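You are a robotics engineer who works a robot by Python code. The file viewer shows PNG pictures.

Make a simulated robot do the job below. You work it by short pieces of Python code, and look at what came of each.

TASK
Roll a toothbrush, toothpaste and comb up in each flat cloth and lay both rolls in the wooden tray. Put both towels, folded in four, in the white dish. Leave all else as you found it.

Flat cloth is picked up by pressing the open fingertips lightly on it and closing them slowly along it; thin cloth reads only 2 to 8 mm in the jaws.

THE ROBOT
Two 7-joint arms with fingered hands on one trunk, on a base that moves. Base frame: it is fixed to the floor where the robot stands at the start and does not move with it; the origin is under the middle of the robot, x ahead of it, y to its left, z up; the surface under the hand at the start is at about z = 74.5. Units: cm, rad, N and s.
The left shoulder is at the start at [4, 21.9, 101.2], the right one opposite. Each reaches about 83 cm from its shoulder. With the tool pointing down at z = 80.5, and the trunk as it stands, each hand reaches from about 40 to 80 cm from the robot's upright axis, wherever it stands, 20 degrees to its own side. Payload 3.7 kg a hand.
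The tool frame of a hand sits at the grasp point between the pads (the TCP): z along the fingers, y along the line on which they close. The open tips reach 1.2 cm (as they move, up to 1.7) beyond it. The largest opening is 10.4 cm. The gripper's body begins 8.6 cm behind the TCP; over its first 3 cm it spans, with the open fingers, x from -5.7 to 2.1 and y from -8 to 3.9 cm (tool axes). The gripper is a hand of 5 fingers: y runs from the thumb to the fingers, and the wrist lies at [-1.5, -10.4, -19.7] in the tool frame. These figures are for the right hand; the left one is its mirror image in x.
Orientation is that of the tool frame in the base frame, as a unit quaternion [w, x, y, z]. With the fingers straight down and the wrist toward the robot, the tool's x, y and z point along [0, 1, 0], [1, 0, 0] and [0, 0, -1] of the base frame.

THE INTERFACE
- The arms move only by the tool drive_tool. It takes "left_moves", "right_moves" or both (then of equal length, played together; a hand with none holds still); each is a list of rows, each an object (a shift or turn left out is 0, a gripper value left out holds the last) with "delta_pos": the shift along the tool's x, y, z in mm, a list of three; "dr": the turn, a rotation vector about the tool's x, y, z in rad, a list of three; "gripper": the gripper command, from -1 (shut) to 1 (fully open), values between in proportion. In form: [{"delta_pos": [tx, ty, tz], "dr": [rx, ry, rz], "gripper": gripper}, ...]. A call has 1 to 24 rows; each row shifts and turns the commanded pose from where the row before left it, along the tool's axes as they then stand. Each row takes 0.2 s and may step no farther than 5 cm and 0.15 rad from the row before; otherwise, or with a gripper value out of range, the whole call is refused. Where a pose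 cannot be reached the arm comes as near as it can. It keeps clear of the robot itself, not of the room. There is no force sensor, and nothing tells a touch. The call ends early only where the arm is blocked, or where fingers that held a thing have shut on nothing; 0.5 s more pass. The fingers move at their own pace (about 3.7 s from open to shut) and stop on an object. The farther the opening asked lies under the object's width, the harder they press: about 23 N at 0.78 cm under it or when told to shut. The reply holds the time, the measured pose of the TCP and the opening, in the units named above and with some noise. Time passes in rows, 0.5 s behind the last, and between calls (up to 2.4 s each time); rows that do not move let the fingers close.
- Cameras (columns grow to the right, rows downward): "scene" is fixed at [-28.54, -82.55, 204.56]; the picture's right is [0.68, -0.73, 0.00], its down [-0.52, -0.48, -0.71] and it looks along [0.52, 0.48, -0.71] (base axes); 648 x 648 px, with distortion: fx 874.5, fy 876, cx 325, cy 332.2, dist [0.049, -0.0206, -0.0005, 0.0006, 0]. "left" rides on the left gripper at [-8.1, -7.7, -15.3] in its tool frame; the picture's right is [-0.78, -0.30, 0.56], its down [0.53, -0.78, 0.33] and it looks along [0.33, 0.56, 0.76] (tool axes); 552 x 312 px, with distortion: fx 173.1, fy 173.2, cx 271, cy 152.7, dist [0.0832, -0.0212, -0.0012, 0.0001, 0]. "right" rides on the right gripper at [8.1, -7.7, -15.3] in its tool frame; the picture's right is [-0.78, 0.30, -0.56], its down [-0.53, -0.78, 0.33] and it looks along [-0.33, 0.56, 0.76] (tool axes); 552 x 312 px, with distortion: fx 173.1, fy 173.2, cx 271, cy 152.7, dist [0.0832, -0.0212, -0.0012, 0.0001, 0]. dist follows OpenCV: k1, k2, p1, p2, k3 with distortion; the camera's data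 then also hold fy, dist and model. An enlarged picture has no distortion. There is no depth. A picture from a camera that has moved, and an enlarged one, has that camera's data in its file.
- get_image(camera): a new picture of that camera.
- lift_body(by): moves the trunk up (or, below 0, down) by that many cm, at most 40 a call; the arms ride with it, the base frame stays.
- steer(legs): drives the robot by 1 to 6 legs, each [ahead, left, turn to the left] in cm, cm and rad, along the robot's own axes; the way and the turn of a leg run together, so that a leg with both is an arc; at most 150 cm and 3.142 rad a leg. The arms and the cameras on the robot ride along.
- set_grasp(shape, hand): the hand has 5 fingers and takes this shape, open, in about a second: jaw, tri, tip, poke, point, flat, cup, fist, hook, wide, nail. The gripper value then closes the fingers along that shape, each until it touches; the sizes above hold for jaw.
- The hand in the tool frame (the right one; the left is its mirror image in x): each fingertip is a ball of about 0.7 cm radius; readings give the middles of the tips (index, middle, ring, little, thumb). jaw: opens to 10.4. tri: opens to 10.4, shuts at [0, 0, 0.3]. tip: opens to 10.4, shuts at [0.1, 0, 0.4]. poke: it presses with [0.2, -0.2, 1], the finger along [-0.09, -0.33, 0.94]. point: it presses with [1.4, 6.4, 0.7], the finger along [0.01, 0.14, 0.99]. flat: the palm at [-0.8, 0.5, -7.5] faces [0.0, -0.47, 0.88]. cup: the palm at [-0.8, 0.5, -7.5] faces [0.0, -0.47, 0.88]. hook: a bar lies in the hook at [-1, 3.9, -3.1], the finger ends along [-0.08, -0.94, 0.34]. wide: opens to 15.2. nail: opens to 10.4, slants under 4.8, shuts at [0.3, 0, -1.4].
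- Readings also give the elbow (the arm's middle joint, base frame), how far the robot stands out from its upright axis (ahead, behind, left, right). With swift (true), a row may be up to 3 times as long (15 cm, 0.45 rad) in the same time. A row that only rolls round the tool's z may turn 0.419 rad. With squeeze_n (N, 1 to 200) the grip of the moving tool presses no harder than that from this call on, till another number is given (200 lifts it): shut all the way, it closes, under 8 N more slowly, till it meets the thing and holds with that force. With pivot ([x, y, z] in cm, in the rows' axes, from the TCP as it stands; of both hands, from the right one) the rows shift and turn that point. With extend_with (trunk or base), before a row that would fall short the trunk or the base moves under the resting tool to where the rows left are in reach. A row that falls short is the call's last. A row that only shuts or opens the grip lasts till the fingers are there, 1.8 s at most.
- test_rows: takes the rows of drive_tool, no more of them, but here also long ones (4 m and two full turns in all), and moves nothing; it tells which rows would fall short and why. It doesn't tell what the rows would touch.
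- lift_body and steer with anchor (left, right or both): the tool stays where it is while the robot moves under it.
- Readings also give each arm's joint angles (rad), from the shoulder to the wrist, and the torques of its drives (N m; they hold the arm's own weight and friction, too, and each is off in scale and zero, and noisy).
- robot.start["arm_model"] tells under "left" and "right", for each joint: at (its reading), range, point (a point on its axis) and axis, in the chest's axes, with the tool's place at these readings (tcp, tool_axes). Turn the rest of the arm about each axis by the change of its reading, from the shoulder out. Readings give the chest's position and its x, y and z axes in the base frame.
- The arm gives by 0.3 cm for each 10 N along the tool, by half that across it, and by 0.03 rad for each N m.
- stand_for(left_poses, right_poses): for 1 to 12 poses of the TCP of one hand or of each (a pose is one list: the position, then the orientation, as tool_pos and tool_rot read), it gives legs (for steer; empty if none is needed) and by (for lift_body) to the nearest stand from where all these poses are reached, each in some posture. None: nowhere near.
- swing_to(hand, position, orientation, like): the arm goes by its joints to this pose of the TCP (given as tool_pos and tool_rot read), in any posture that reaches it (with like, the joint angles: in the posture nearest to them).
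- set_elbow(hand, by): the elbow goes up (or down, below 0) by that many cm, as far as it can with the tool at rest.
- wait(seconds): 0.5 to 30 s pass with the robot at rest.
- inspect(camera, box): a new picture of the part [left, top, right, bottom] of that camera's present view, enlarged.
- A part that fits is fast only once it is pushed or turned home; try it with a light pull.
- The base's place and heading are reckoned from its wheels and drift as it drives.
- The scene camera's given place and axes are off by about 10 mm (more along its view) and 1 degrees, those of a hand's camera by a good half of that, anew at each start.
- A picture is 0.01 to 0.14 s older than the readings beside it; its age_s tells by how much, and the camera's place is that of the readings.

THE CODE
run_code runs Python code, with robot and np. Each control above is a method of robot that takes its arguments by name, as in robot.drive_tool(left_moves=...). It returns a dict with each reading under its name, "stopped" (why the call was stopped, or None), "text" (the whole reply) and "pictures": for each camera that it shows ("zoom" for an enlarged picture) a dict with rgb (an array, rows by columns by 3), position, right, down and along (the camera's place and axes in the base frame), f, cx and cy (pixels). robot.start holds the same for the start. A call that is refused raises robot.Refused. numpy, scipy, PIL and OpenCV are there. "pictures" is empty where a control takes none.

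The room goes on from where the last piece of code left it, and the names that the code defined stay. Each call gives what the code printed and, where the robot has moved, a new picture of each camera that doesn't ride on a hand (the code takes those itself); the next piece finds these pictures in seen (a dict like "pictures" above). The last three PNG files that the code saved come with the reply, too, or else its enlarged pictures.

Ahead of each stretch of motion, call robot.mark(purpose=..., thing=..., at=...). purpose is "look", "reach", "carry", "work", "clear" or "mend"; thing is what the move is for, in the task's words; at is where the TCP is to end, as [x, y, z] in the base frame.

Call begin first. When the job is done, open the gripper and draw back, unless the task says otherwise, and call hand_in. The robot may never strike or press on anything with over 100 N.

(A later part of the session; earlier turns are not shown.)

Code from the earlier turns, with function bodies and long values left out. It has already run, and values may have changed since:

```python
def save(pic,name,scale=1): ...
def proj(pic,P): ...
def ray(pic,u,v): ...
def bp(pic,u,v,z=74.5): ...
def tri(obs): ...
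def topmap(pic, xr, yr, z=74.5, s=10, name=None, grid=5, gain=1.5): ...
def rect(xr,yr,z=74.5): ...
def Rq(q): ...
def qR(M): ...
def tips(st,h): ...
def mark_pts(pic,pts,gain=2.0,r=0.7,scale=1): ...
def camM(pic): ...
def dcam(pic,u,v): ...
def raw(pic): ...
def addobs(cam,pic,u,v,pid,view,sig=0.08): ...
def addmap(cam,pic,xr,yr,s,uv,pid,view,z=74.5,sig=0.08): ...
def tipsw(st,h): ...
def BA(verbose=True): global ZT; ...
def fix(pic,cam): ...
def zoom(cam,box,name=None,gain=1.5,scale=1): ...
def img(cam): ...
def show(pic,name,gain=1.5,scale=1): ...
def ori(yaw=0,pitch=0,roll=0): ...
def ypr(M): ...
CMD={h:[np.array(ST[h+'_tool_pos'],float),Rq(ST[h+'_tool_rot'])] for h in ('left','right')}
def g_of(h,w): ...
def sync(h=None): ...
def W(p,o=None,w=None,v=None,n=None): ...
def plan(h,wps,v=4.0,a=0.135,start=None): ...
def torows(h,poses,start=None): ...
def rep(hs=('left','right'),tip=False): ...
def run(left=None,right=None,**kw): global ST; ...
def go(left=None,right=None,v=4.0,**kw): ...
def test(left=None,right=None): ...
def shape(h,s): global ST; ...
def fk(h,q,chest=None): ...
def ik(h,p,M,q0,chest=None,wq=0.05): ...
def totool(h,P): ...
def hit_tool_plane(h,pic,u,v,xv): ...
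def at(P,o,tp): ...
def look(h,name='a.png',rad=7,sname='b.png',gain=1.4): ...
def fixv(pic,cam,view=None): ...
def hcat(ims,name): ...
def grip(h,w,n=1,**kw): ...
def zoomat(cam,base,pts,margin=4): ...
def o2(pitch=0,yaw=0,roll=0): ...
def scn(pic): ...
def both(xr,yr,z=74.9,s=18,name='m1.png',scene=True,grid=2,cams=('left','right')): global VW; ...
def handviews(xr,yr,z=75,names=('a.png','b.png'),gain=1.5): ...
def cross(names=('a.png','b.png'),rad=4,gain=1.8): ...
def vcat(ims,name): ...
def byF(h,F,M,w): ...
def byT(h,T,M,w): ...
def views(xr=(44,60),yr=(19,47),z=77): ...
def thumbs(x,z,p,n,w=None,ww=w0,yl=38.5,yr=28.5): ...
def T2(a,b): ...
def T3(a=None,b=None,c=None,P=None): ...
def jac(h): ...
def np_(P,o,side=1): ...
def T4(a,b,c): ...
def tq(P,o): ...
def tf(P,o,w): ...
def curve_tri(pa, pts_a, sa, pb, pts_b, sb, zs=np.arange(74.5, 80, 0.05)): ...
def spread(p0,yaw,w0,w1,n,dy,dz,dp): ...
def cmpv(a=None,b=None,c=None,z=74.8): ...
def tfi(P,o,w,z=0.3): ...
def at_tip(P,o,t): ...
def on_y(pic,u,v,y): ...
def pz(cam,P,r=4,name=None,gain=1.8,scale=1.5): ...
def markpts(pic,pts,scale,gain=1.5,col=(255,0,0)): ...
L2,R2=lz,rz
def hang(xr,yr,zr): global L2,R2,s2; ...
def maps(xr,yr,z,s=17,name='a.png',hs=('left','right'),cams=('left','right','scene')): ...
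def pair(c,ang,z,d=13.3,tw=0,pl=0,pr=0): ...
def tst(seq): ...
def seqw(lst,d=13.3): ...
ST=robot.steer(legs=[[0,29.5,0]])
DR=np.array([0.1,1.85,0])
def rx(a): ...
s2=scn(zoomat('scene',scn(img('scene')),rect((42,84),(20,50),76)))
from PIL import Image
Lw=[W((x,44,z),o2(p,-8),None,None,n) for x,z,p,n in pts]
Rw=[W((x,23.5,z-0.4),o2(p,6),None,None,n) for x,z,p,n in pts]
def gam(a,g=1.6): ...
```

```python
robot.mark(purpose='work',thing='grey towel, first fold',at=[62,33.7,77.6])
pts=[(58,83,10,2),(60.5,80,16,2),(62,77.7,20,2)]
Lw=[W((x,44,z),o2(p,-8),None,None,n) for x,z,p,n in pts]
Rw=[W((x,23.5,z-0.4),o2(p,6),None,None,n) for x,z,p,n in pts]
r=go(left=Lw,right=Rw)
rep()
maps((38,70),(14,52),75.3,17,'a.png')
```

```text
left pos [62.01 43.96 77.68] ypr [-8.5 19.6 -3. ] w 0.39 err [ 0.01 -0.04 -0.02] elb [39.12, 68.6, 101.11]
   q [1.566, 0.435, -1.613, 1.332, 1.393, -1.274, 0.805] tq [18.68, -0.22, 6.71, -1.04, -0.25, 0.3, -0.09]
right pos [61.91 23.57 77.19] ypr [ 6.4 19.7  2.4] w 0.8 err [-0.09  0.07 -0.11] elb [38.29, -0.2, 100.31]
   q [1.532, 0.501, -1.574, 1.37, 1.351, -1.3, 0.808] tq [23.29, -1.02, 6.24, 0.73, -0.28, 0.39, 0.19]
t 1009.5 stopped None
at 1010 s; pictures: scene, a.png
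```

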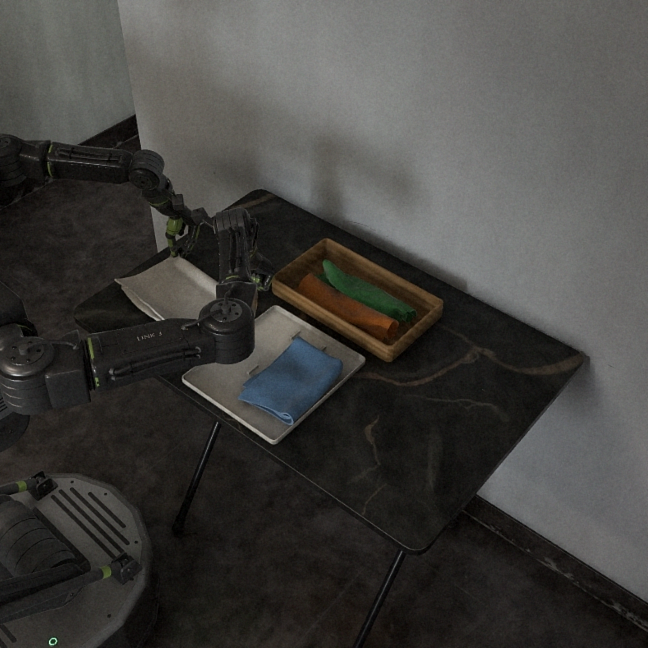

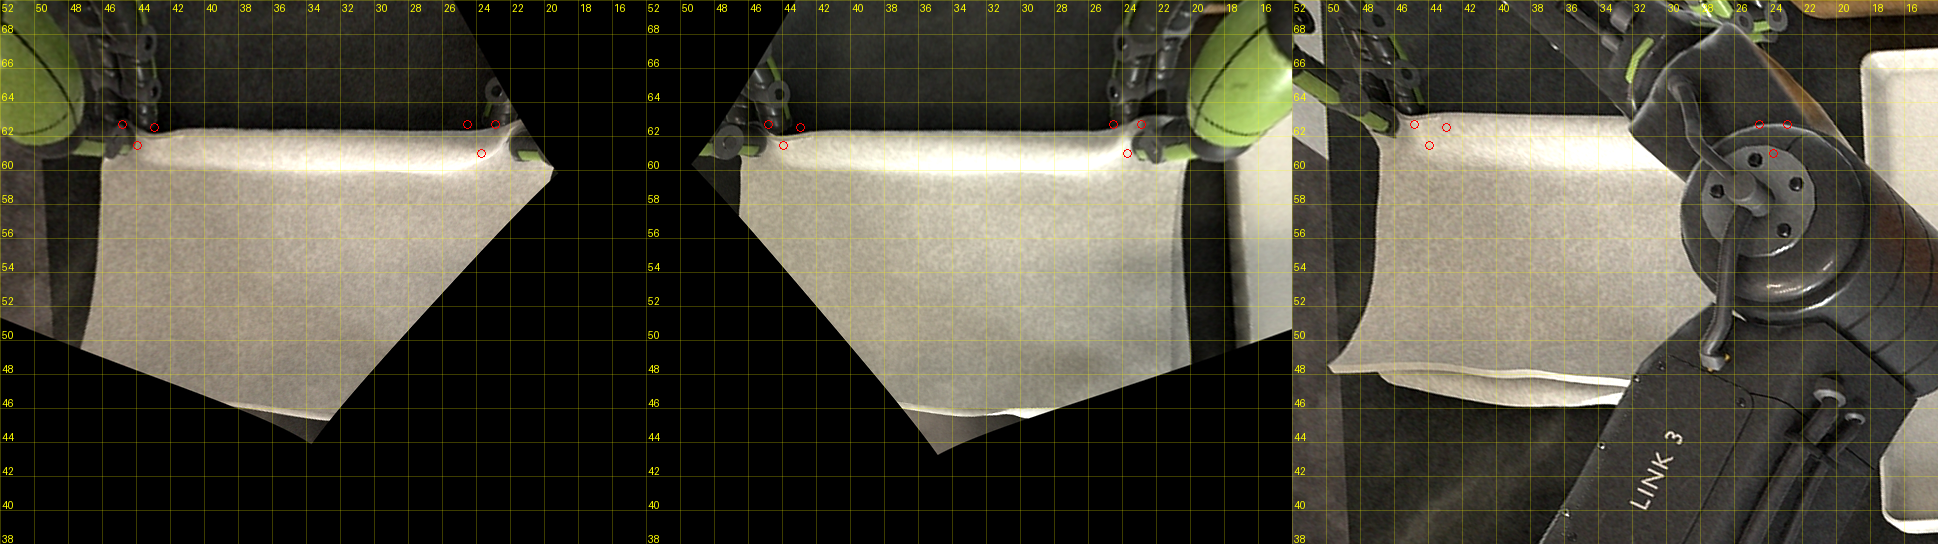

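```python
robot.mark(purpose='clear',thing='grey towel, first fold',at=[62.5,33.7,86])
pts=[(62.8,77.9,20,3.4,3),(64,78.7,20,3.4,2),(64.3,82,15,3.6,2),(62.5,87,5,4.6,2)]
Lw=[W((x,44,z),o2(p,-8),w,None,n) for x,z,p,w,n in pts]
Rw=[W((x,23.5,z-0.4),o2(p,6),w,None,n) for x,z,p,w,n in pts]
r=go(left=Lw,right=Rw)
rep()
maps((38,70),(14,52),75.3,17,'a.png')
print(pair((53.5,33.5),0,76.35))
print(seqw([((53.6,10),1.5,89.3,0,3)]))
```

```text
left pos [62.37 43.95 87.03] ypr [-8.   5.2 -0.7] w 4.51 err [-0.13 -0.05  0.03] elb [37.49, 71.2, 105.79]
   q [1.737, 0.524, -1.595, 1.573, 1.271, -1.285, 0.967] tq [17.96, 0.04, 7.03, -1.84, -0.54, 0.34, -0.07]
right pos [62.38 23.52 86.48] ypr [6.1 4.8 0.5] w 4.49 err [-0.12  0.02 -0.12] elb [36.72, -2.9, 104.49]
   q [1.695, 0.597, -1.552, 1.614, 1.227, -1.309, 0.962] tq [21.92, -1.74, 6.61, -0.18, -0.53, 0.51, 0.17]
t 1012.6 stopped None
({'p': array([60.15, 33.5 , 76.35]), 'o': array([[ 1.,  0.,  0.],
       [ 0., -1.,  0.],
       [ 0.,  0., -1.]]), 'w': None, 'v': None, 'n': None}, {'p': array([46.85, 33.5 , 75.95]), 'o': array([[-1.,  0.,  0.],
       [ 0.,  1.,  0.],
       [ 0.,  0., -1.]]), 'w': None, 'v': None, 'n': None})
([{'p': array([60.248, 10.174, 89.3  ]), 'o': array([[ 1.   ,  0.026,  0.   ],
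       [ 0.026, -1.   ,  0.   ],
       [ 0.   ,  0.   , -1.   ]]), 'w': None, 'v': None, 'n': 3}], [{'p': array([46.952,  9.826, 88.9  ]), 'o': array([[-1.   , -0.026,  0.   ],
       [-0.026,  1.   ,  0.   ],
       [ 0.   ,  0.   , -1.   ]]), 'w': None, 'v': None, 'n': 3}])
at 1013 s; pictures: scene, a.png
```

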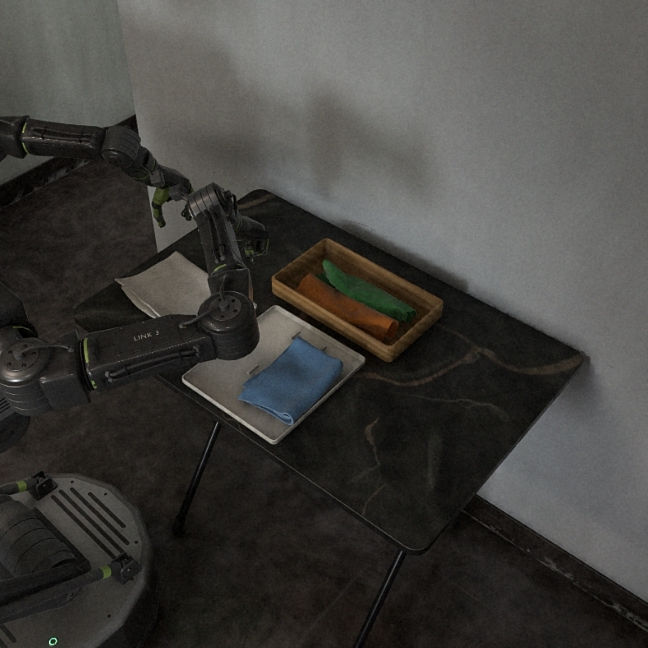

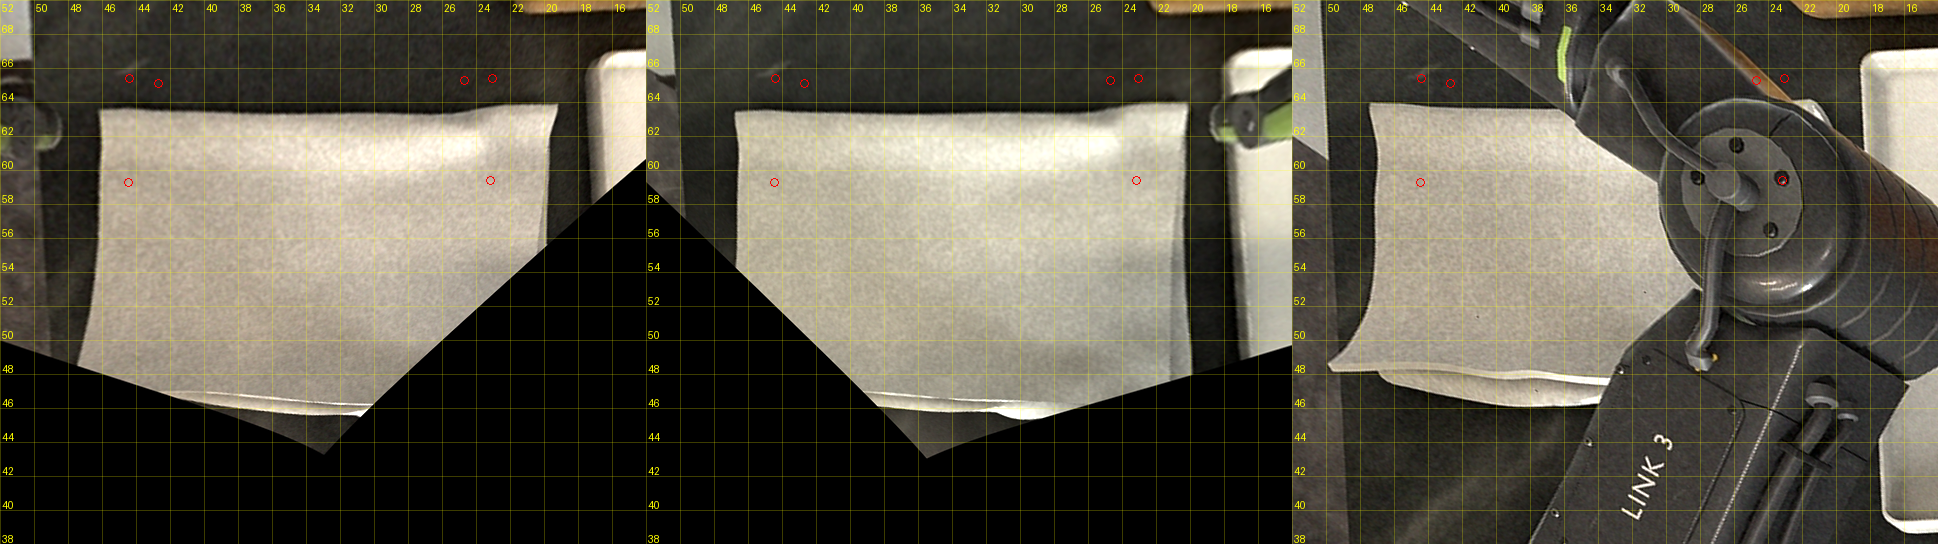

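```python
Lw=[W((62,42,86.5),o2(0,-45),4.6,None,5),W((61.2,36.5,83),o2(0,-80),4.6,None,5),W((61.2,33.5,79.5),o2(0,-90),4.6,None,3)]
Rw=[W((52,25,86),o2(0,45),4.6,None,5),W((48,31,82.6),o2(0,80),4.6,None,5),W((47.9,33.8,79.1),o2(0,90),4.6,None,3)]
print(o2(0,-90).round(2),o2(0,90).round(2))
test(Lw,Rw)
test(Lw+[W((61.2,33.5,76.3),o2(0,-90))],Rw+[W((47.9,33.8,75.9),o2(0,90))])
test(Lw+[W((61.2,33.5,91.5),o2(0,-90))],Rw+[W((47.9,33.8,91.1),o2(0,90))])
```

```text
[[ 1.  0.  0.]
 [ 0. -1.  0.]
 [ 0.  0. -1.]] [[-1.  0.  0.]
 [ 0.  1.  0.]
 [ 0.  0. -1.]]
every row is in reach
left fingertips at the last pose, as now bent (base frame): [[60.3, 30.5, 79.1], [62.1, 30.5, 79.1], [63.7, 34.2, 85.1], [64.8, 34.4, 85.6], [61.2, 36.6, 79.2]]
right fingertips at the last pose, as now bent (base frame): [[47.0, 36.8, 78.6], [48.6, 36.8, 78.6], [50.3, 33.1, 84.6], [51.4, 33.0, 85.2], [47.8, 30.8, 78.7]]
every row is in reach
left fingertips at the last pose, as now bent (base frame): [[60.3, 30.5, 75.9], [62.1, 30.5, 75.9], [63.7, 34.2, 81.9], [64.8, 34.4, 82.4], [61.2, 36.6, 76.0]]
right fingertips at the last pose, as now bent (base frame): [[47.1, 36.8, 75.4], [48.7, 36.8, 75.4], [50.3, 33.1, 81.4], [51.4, 33.0, 82.0], [47.9, 30.8, 75.5]]
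every row is in reach
left fingertips at the last pose, as now bent (base frame): [[60.2, 30.5, 91.1], [62.0, 30.5, 91.1], [63.6, 34.2, 97.1], [64.7, 34.4, 97.6], [61.1, 36.6, 91.2]]
right fingertips at the last pose, as now bent (base frame): [[47.0, 36.8, 90.6], [48.6, 36.8, 90.6], [50.3, 33.1, 96.6], [51.4, 33.0, 97.2], [47.8, 30.8, 90.7]]
at 1013 s; pictures: scene
```

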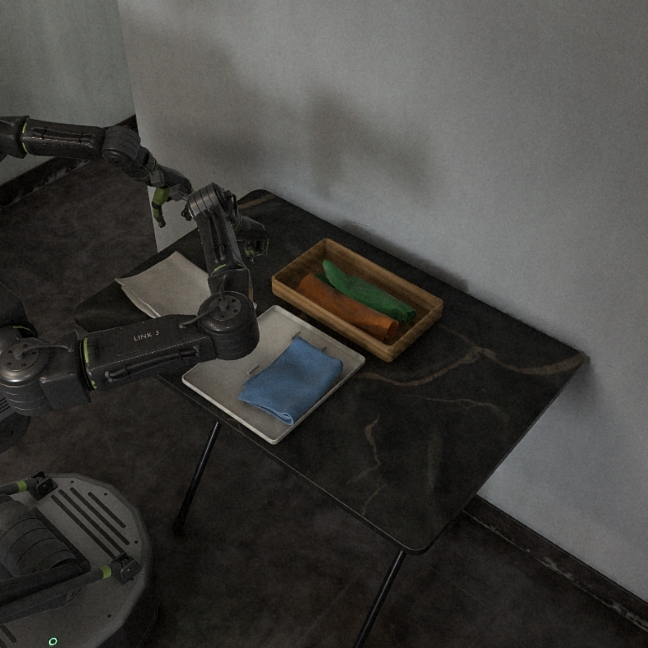

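```python
robot.mark(purpose='reach',thing='grey towel, second fold',at=[54.5,33.6,76.2])
r=go(left=Lw,right=Rw)
rep()
maps((40,68),(15,52),75.4,17,'a.png')
```

```text
left pos [61.18 33.51 79.54] ypr [-89.8   0.1  -0.1] w 4.52 err [-0.02  0.01  0.04] elb [40.4, 63.3, 97.7]
   q [1.443, 0.258, -1.386, 1.066, 1.861, -1.192, -0.855] tq [19.26, -0.53, 6.44, -0.03, 0.57, 0.35, -0.06]
right pos [47.87 33.79 78.99] ypr [89.7 -0.  -0.1] w 4.5 err [-0.03 -0.01 -0.11] elb [36.59, -3.2, 98.19]
   q [1.449, 0.606, -1.494, 1.808, 1.73, -1.004, -0.438] tq [19.22, -1.14, 6.91, 0.77, 0.36, 0.81, 0.14]
t 1016.3 stopped None
at 1016 s; pictures: scene, a.png
```

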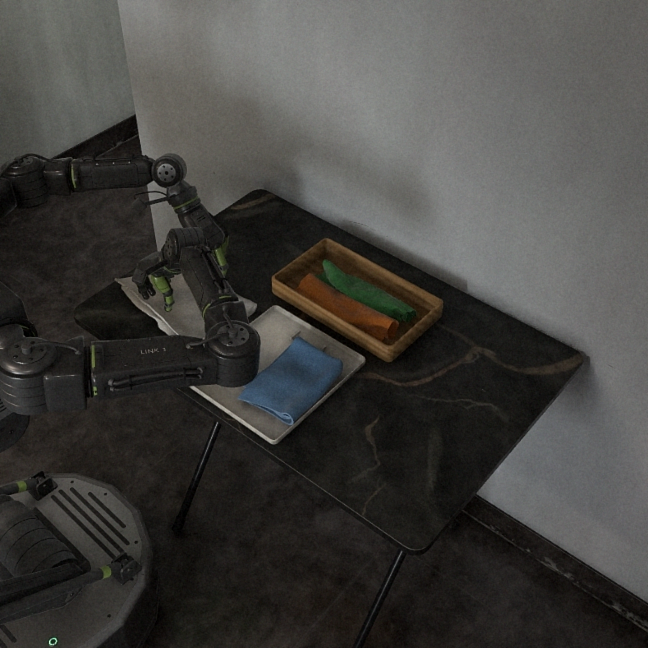

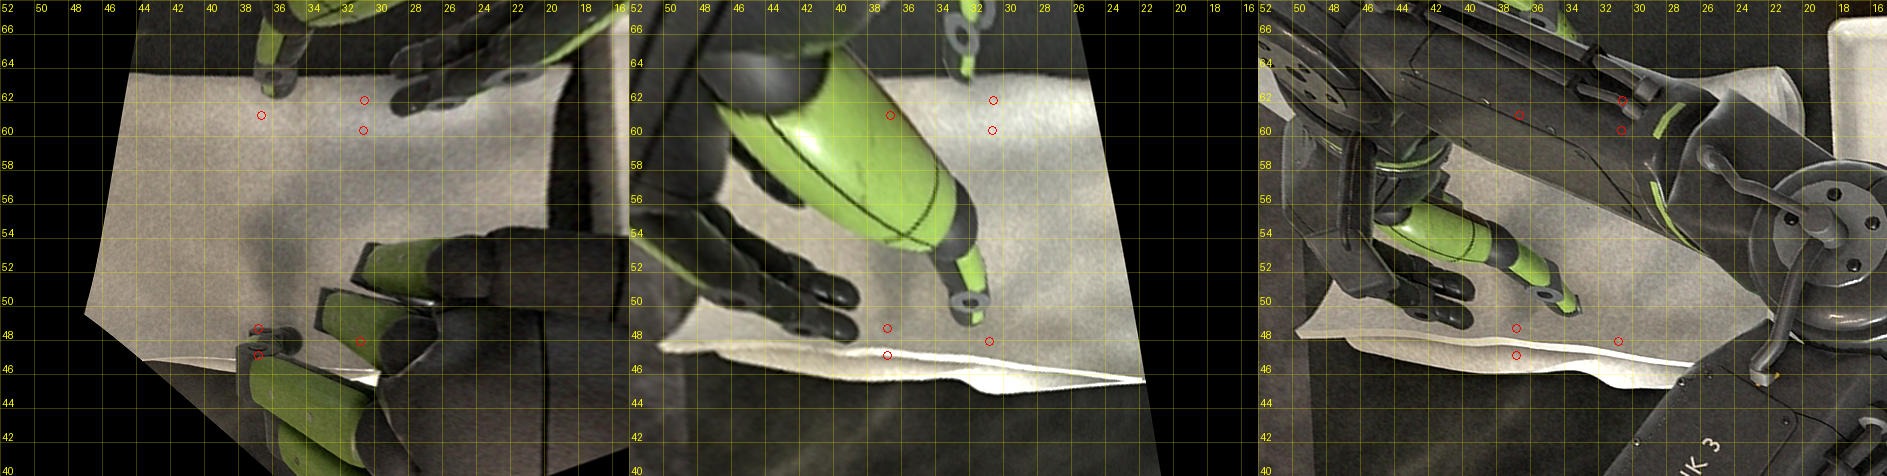

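```python
Lw=[W((61.3,33.5,77.3),o2(0,-90),4.6,None,2),W((61.3,33.5,76.35),o2(0,-90),4.6,None,3)]
Rw=[W((48.7,33.8,76.9),o2(0,90),4.6,None,2),W((48.7,33.8,75.95),o2(0,90),4.6,None,3)]
r=go(left=Lw,right=Rw)
rep()
maps((40,68),(15,52),75.4,17,'a.png')
```

```text
left pos [61.31 33.41 76.7 ] ypr [-89.8  -0.2   0.1] w 4.56 err [ 0.01 -0.09  0.35] elb [40.3, 63.01, 96.11]
   q [1.389, 0.248, -1.386, 1.04, 1.838, -1.159, -0.895] tq [16.68, -0.44, 4.6, -0.1, 0.12, 0.09, -0.11]
right pos [48.68 33.85 76.21] ypr [89.7 -0.3 -0.1] w 4.5 err [-0.02  0.05  0.26] elb [36.6, -2.8, 96.52]
   q [1.391, 0.59, -1.506, 1.758, 1.705, -0.97, -0.494] tq [16.75, -0.1, 4.5, 0.35, -0.29, 0.33, 0.03]
t 1017.8 stopped None
at 1018 s; pictures: scene, a.png
```

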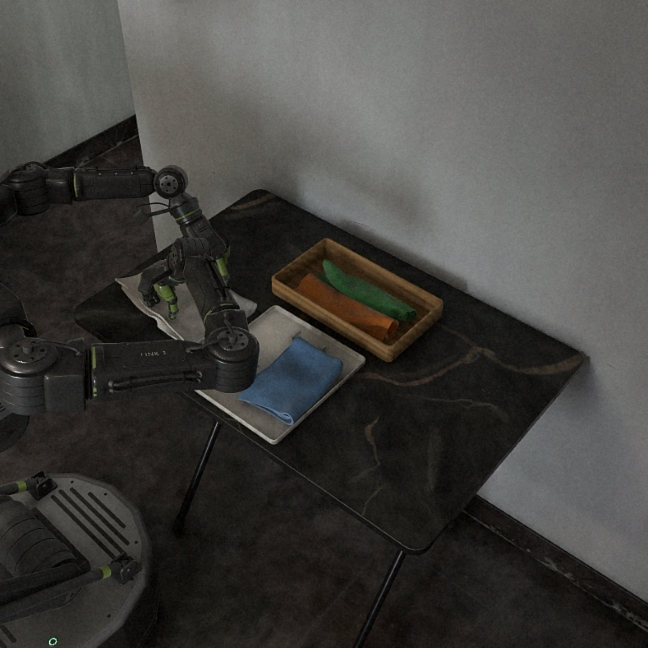

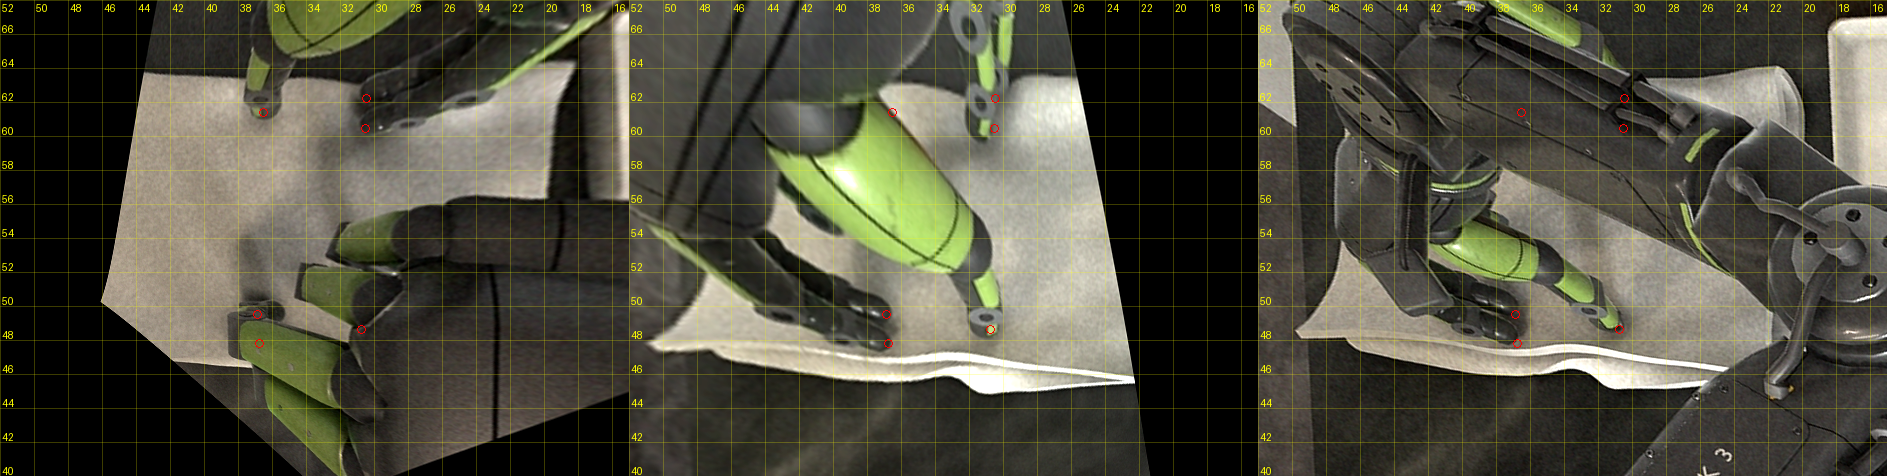

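```python
robot.mark(purpose='work',thing='grey towel, second fold',at=[55,33.6,76.2])
Lw=[W((61.3,33.5,76.4),o2(0,-90),w,None,n) for w,n in ((3.5,2),(2.3,2),(0,4))]
Rw=[W((48.7,33.8,75.95),o2(0,90),w,None,n) for w,n in ((3.5,2),(2.3,2),(0,4))]
r=go(left=Lw,right=Rw,squeeze_n=11)
rep()
hang((40,68),(15,52),(73,88))
```

```text
left pos [61.28 33.4  76.61] ypr [-89.9  -0.1  -0. ] w 1.69 err [-0.02 -0.1   0.21] elb [40.3, 62.91, 96.1]
   q [1.389, 0.248, -1.388, 1.04, 1.838, -1.161, -0.894] tq [17.94, 0.41, 4.71, -0.08, 0.03, 0.25, -0.08]
right pos [48.75 33.9  76.17] ypr [89.7 -0.3 -0.2] w 2.0 err [0.05 0.1  0.22] elb [36.6, -2.8, 96.52]
   q [1.391, 0.59, -1.508, 1.759, 1.7, -0.967, -0.489] tq [16.61, -0.36, 3.98, 1.62, 0.21, -0.21, 0.14]
t 1020.3 stopped None
at 1020 s; pictures: scene, a.png, b.png, c.png
```

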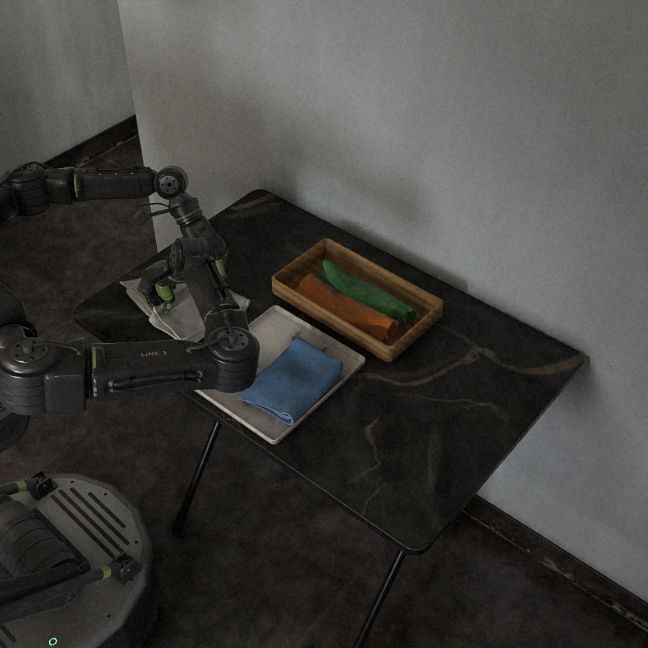

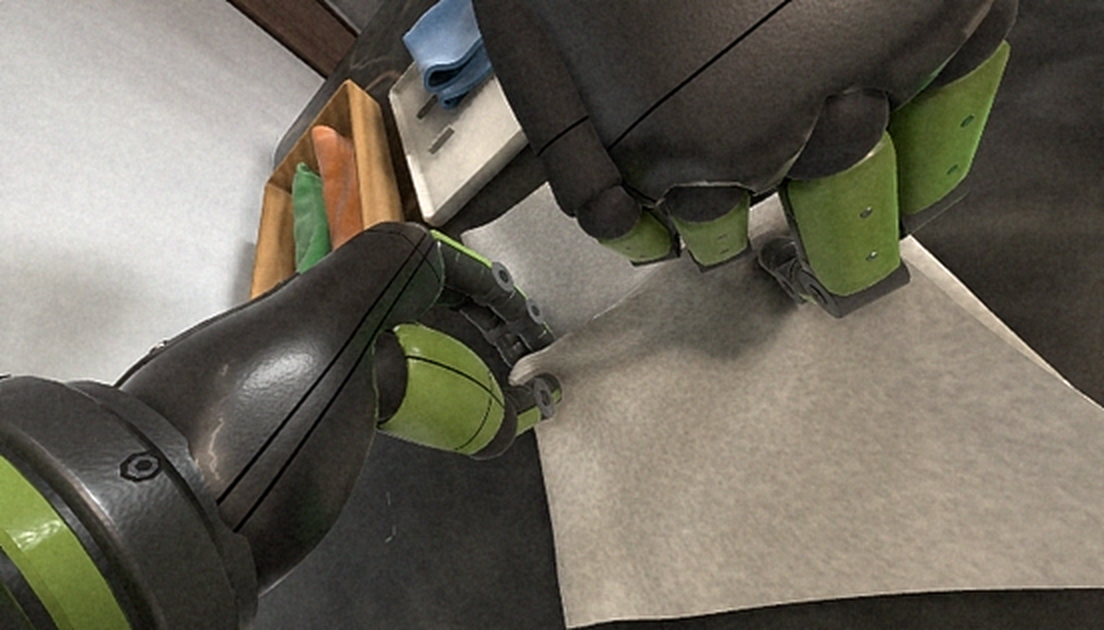

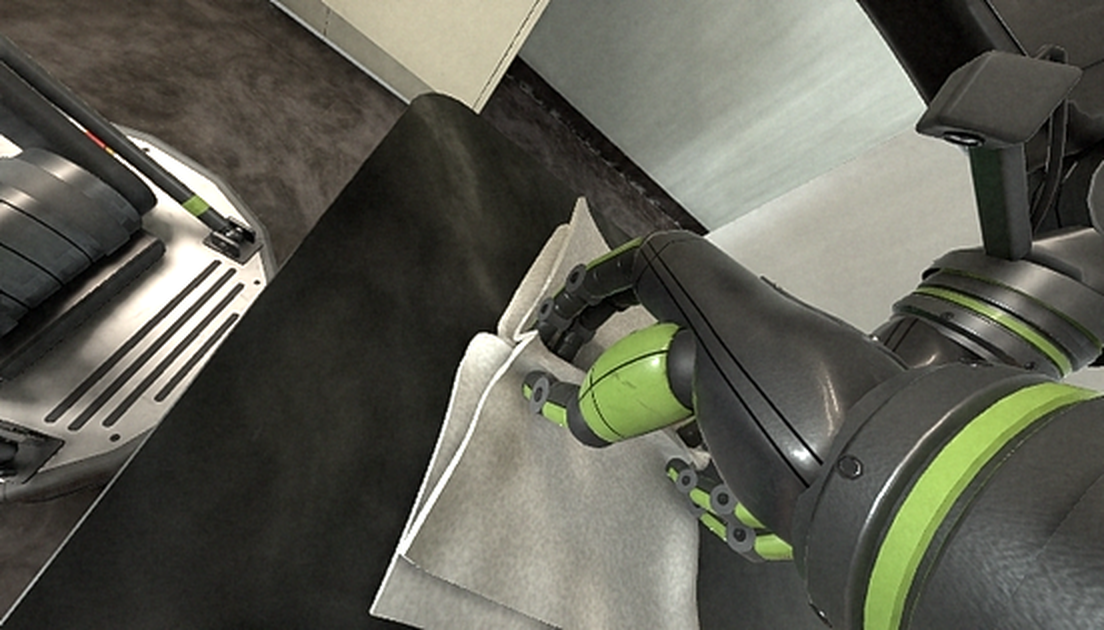

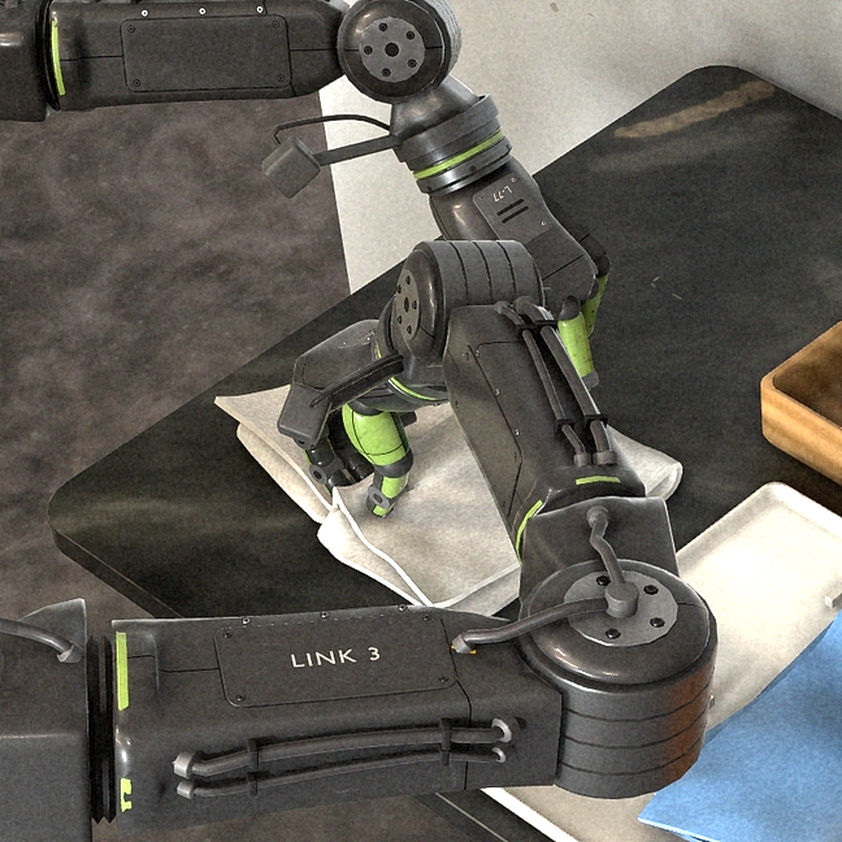

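```python
robot.mark(purpose='carry',thing='grey towel',at=[54,33.6,91.5])
pts=[(77.3,0,2),(79.5,0,2),(84,-0.3,3),(88,-0.7,2),(92,-1.2,3)]
Lw=[W((61.3+dx,33.5,z),o2(0,-90),None,None,n) for z,dx,n in pts]
Rw=[W((48.7+dx,33.8,z-0.4),o2(0,90),None,None,n) for z,dx,n in pts]
r=go(left=Lw,right=Rw)
rep()
hang((40,68),(20,47),(74,98))
```

```text
left pos [60.05 33.45 92.05] ypr [-90.    0.1  -0.1] w 1.53 err [-0.05 -0.05  0.05] elb [40.61, 63.09, 104.1]
   q [1.641, 0.251, -1.307, 1.072, 1.927, -1.368, -0.737] tq [20.38, 0.32, 6.51, -1.45, 0.03, 0.88, -0.14]
right pos [47.47 33.77 91.53] ypr [90.  -0.1 -0.1] w 1.61 err [-0.03 -0.03 -0.07] elb [36.99, -2.59, 104.29]
   q [1.662, 0.583, -1.36, 1.775, 1.923, -1.201, -0.37] tq [19.34, -2.45, 6.56, 0.32, 0.99, 0.55, 0.21]
t 1023.2 stopped None
at 1025 s; pictures: scene, a.png, b.png, c.png
```

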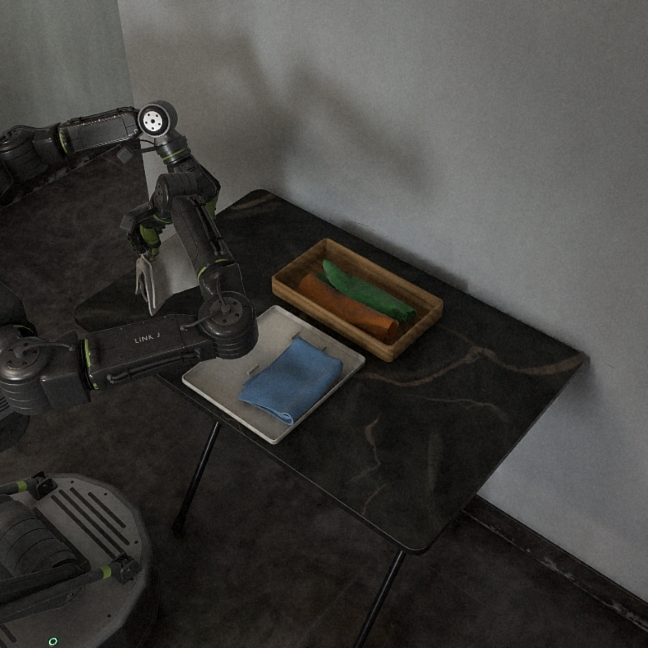

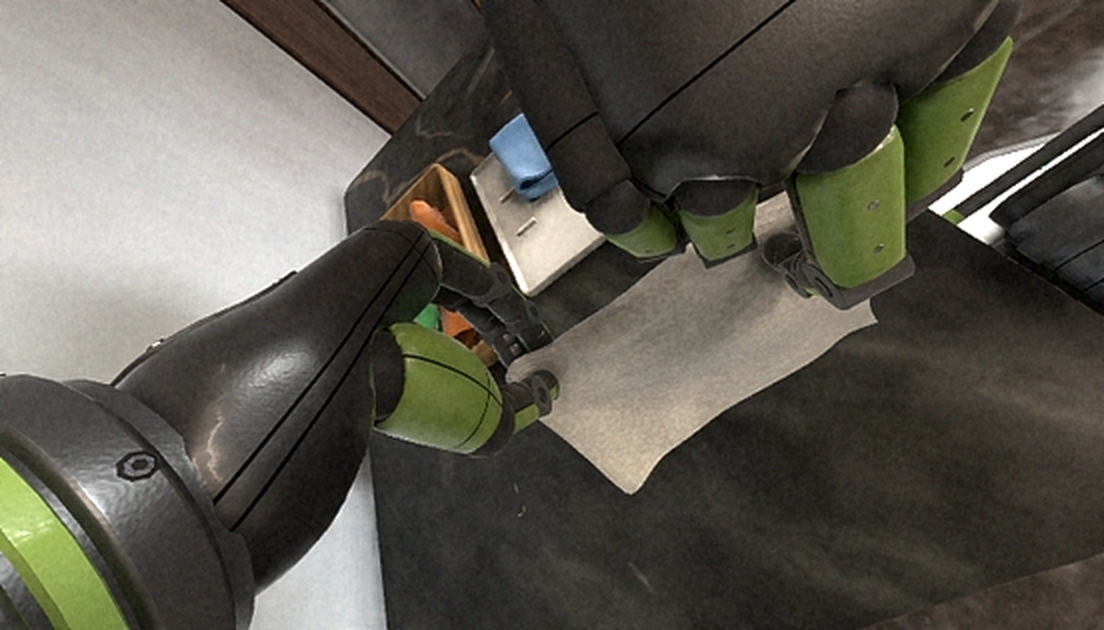

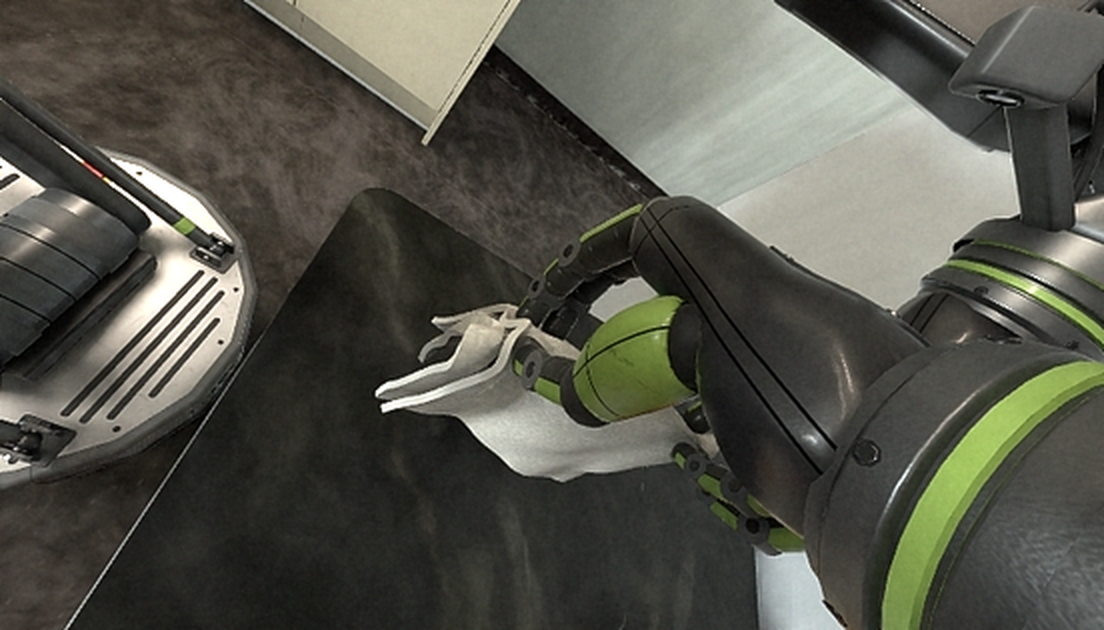

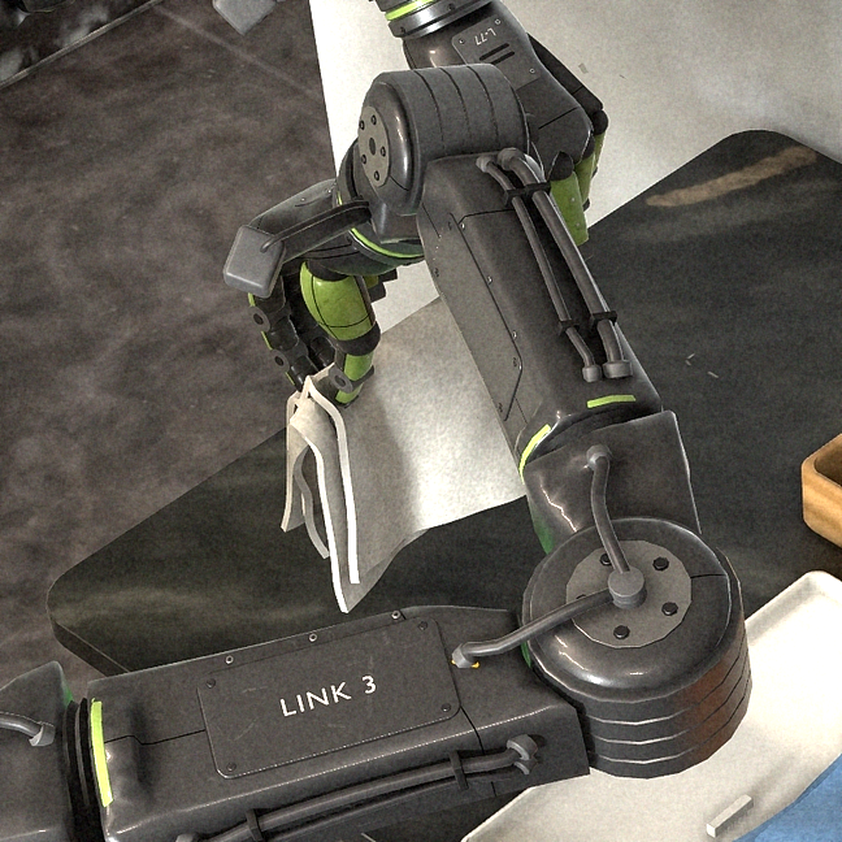

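```python
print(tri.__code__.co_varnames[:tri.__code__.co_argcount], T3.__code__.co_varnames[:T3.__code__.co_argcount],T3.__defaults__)
print(R2['rgb'].shape,s2['rgb'].shape)
for nm,b,c in (('lead outer',(381,409),(356,581)),('lead inner',(377,396),(345,611)),('trail inner',(421,359),(327,557)),('trail outer',(434,321),(284,531))):
    print(nm,T3(None,b,c))
```

```text
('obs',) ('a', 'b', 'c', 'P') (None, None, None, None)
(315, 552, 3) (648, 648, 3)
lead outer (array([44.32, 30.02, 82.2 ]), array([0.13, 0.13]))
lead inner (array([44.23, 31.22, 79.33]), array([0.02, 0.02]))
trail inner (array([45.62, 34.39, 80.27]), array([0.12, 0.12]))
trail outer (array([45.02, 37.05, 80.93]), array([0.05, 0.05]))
at 1025 s; pictures: none, as the robot has not moved
```

```python
A=[((53.8,33.3),-1.4,88,5,3),((53.8,30),0,86,8,3),((53.8,26.5),1.5,85,10,3)]
Lw,Rw=seqw(A,d=12.6)
print([ (w['p'].round(1)) for w in Lw],[ (w['p'].round(1)) for w in Rw])
test(Lw,Rw)
for yy,zz,tt in ((20,79.2,20),(18,80,20),(16.5,85,12)):
    L_,R_=seqw(A+[((53.8,yy),2,zz,tt,4)],d=12.6); print(yy); test(L_,R_)
```

```text
[array([60.1, 33.1, 88. ]), array([60.1, 30. , 86. ]), array([60.1, 26.7, 85. ])] [array([47.5, 33.5, 87.6]), array([47.5, 30. , 85.6]), array([47.5, 26.3, 84.6])]
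every row is in reach
left fingertips at the last pose, as now bent (base frame): [[59.3, 25.6, 84.5], [61.0, 25.4, 84.5], [62.5, 26.0, 91.6], [63.7, 26.1, 92.0], [59.8, 27.6, 85.1]]
right fingertips at the last pose, as now bent (base frame): [[46.6, 27.6, 84.4], [48.3, 27.9, 84.5], [49.9, 24.9, 90.9], [51.1, 24.7, 91.3], [47.3, 25.5, 84.3]]
20
left hand would fall short: row 4 (row 4: joint 2 at its end (1 is at the shoulder); short by 1.2 cm and 0.017 rad; no clear posture reaches the last pose from here; it does with the base 10.0 cm ahead and 0.0 to the left and the trunk moved by 15.0; it does with the tool turned by [-0.524, -0.017, 0.0] rad about the base axes; with extend_with the robot looks for a place from which the rows are in reach)
left fingertips at the last pose, as now bent (base frame): [[59.3, 19.2, 78.6], [61.0, 19.1, 78.5], [62.6, 18.4, 85.6], [63.8, 18.5, 86.0], [59.8, 21.1, 79.5]]
right fingertips at the last pose, as now bent (base frame): [[46.6, 21.0, 78.8], [48.3, 21.3, 78.9], [50.0, 17.2, 84.8], [51.2, 17.1, 85.1], [47.4, 19.0, 78.3]]
18
left hand would fall short: row 4 (row 4: joint 2 at its end (1 is at the shoulder); short by 2.8 cm and 0.052 rad; no clear posture reaches the last pose from here; it does with the base 10.0 cm ahead and 0.0 to the left and the trunk moved by 15.0; with extend_with the robot looks for a place from which the rows are in reach)
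left fingertips at the last pose, as now bent (base frame): [[59.3, 17.2, 79.4], [61.0, 17.1, 79.3], [62.6, 16.4, 86.4], [63.8, 16.5, 86.8], [59.8, 19.1, 80.3]]
right fingertips at the last pose, as now bent (base frame): [[46.6, 19.0, 79.6], [48.3, 19.3, 79.7], [50.0, 15.2, 85.6], [51.2, 15.1, 85.9], [47.4, 17.0, 79.1]]
16.5
left hand would fall short: row 4 (row 4: joint 2 at its end (1 is at the shoulder); short by 2.0 cm and 0.017 rad; no clear posture reaches the last pose from here; it does with the base 20.0 cm ahead and 0.0 to the left; it does with the tool turned by [-0.524, -0.017, 0.0] rad about the base axes; with extend_with the robot looks for a place from which the rows are in reach)
left fingertips at the last pose, as now bent (base frame): [[59.3, 15.6, 84.5], [61.0, 15.5, 84.5], [62.6, 15.8, 91.6], [63.8, 16.0, 92.0], [59.8, 17.7, 85.1]]
right fingertips at the last pose, as now bent (base frame): [[46.6, 17.5, 84.5], [48.3, 17.9, 84.5], [50.0, 14.6, 90.9], [51.2, 14.5, 91.2], [47.3, 15.4, 84.2]]
at 1025 s; pictures: scene
```

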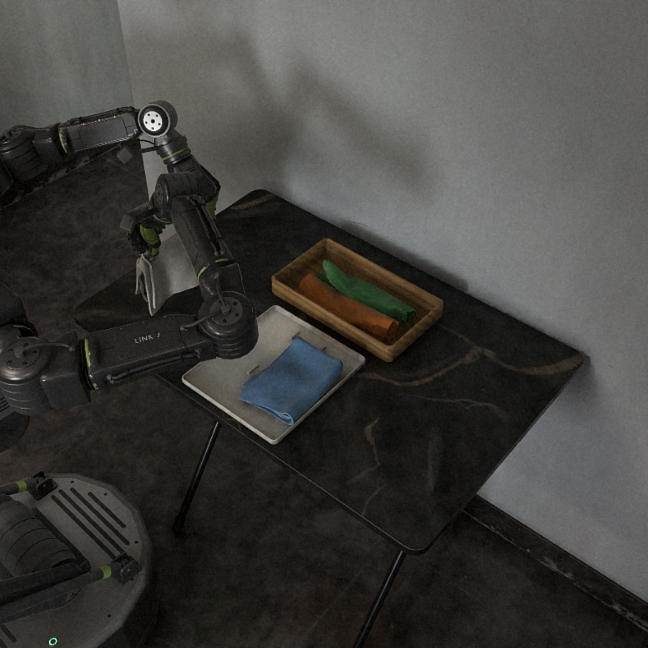

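```python
for rel in (10,14,18.3):
    L_,R_=seqw([((53.8,35.3+rel),-1.4,92,0,5),((53.8,35.3+rel-1),0,87.3,5,3)],d=12.6); print(rel); test(L_,R_)
```

```text
10
every row is in reach
left fingertips at the last pose, as now bent (base frame): [[59.2, 43.2, 86.9], [60.9, 43.0, 86.9], [62.5, 44.1, 93.9], [63.7, 44.3, 94.3], [59.8, 45.3, 87.3]]
right fingertips at the last pose, as now bent (base frame): [[46.6, 45.5, 86.6], [48.3, 45.8, 86.7], [49.9, 43.3, 93.4], [51.1, 43.2, 93.8], [47.3, 43.4, 86.7]]
14
every row is in reach
left fingertips at the last pose, as now bent (base frame): [[59.2, 47.2, 86.9], [60.9, 47.0, 86.9], [62.5, 48.1, 93.9], [63.7, 48.3, 94.3], [59.8, 49.3, 87.3]]
right fingertips at the last pose, as now bent (base frame): [[46.6, 49.5, 86.6], [48.3, 49.8, 86.7], [49.9, 47.3, 93.4], [51.1, 47.2, 93.8], [47.3, 47.4, 86.7]]
18.3
every row is in reach
left fingertips at the last pose, as now bent (base frame): [[59.2, 51.5, 86.9], [60.9, 51.3, 86.9], [62.5, 52.4, 93.9], [63.7, 52.6, 94.3], [59.8, 53.6, 87.3]]
right fingertips at the last pose, as now bent (base frame): [[46.6, 53.8, 86.6], [48.3, 54.1, 86.7], [49.9, 51.6, 93.4], [51.1, 51.5, 93.8], [47.3, 51.7, 86.7]]
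at 1025 s; pictures: scene
```

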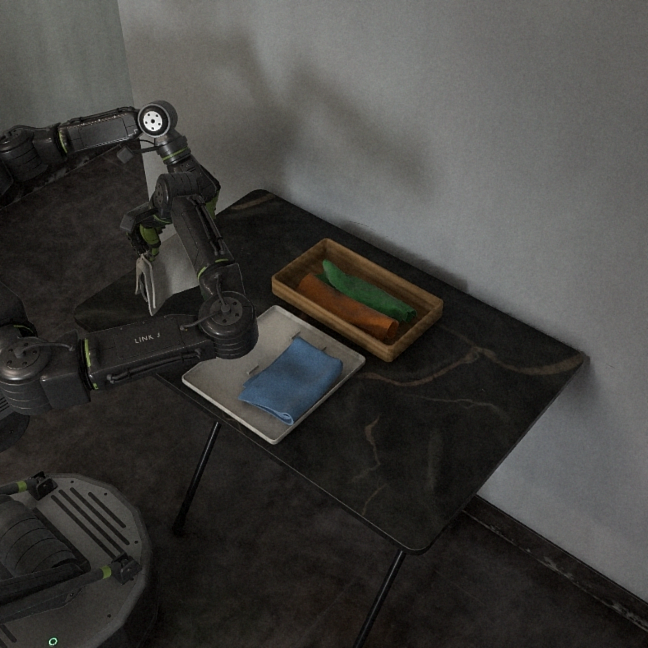

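```python
robot.mark(purpose='carry',thing='grey towel',at=[53.8,33.6,91.8])
r=robot.steer(legs=[[0,-20.3,0]],anchor='both')
print(r['text'][:1200])
```

```text
t: 1029.5
left_tool_pos: [59.98, 33.53, 91.95]
left_tool_rot: [0.0, 1.0, 0.002, 0.001]
left_grip_width: 1.53
left_shape: tri
left_fingertips: [[-0.78, 1.07, 0.31], [0.88, 1.38, 0.3], [2.49, -0.41, -6.67], [3.67, -0.56, -7.0], [-0.21, -0.99, 0.12]]
left_joint angles: [1.604, 0.667, -1.25, 1.157, 2.014, -1.56, -1.005]
left_joint torques: [18.22, -0.57, 6.09, -0.43, 0.52, 0.52, -0.02]
left_elbow: [35.39, 54.72, 102.9]
right_tool_pos: [47.37, 33.79, 91.43]
right_tool_rot: [0.002, -0.002, 1.0, -0.001]
right_grip_width: 1.59
right_shape: tri
right_fingertips: [[0.78, 1.21, 0.34], [-0.97, 1.43, 0.32], [-2.44, -0.43, -6.63], [-3.69, -0.5, -7.01], [0.16, -0.93, 0.14]]
right_joint angles: [1.719, -0.017, -1.433, 1.328, 1.815, -1.105, -0.227]
right_joint torques: [21.09, 1.5, 6.66, 0.12, 0.34, 1.0, 0.22]
right_elbow: [40.9, -4.71, 106.33]
trunk travel left (down, up): [-25.1, 22.1]
robot x, y, heading: [5.43, 14.31, 0.004]
stands out: [61.0, 42.0, 47.0, 27.0]
chest position: [5.78, 14.72, 101.33]
chest axes: [[1.0, 0.0043, -0.0024], [-0.0043, 1.0, -0.002], [0.0024, 0.002, 1.0]]
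at 1030 s; pictures: scene
```

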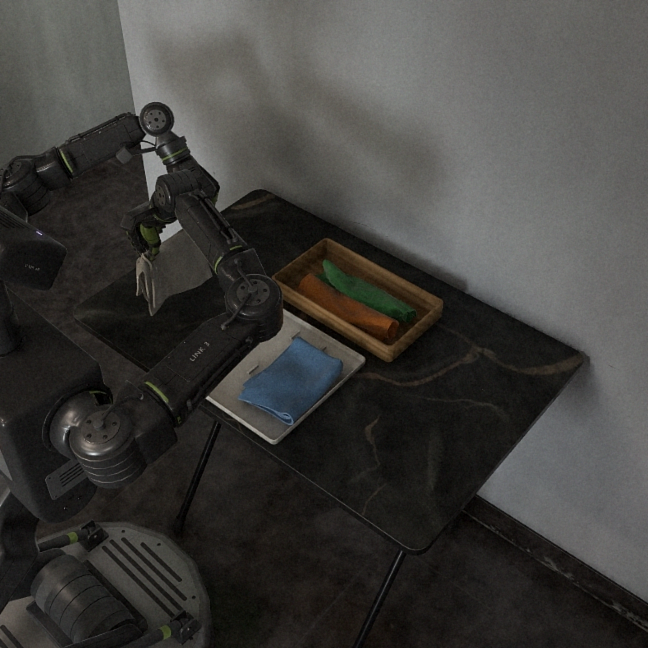

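```python
import inspect as _i
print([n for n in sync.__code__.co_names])
try:
    ST.update(r)
except Exception as e: print('e',e)
sync()
print(CMD)
print(DR)
maps((36,72),(-12,24),76.1,17,'a.png',('left','right'),('left','scene'))
A=[((53.8,31),0,87.3,4,3),((53.8,26),1,86.2,7,3),((53.8,20),2,85.2,10,3),((53.8,14),2.3,84.7,10,3)]
B=[((53.8,9.5),2.3,83.6,12,3),((53.8,6),2.3,81.2,16,3),((53.8,4),2.3,79.4,20,2),((53.8,2),2.3,80.4,20,2),((53.8,1.5),2.3,85,12,2)]
L_,R_=seqw(A+B,d=12.6); test(L_,R_)
```

```text
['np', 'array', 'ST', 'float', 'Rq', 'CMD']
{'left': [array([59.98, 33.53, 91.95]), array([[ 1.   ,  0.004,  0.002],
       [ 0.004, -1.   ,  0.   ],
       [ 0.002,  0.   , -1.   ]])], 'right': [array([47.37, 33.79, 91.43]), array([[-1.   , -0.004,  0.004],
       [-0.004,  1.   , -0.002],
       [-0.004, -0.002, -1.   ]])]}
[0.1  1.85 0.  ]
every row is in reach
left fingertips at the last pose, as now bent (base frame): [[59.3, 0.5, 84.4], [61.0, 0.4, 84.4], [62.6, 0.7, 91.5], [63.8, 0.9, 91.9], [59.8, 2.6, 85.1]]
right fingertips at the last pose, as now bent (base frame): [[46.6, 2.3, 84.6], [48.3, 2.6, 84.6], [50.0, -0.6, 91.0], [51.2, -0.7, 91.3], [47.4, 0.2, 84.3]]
at 1030 s; pictures: scene, a.png
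```

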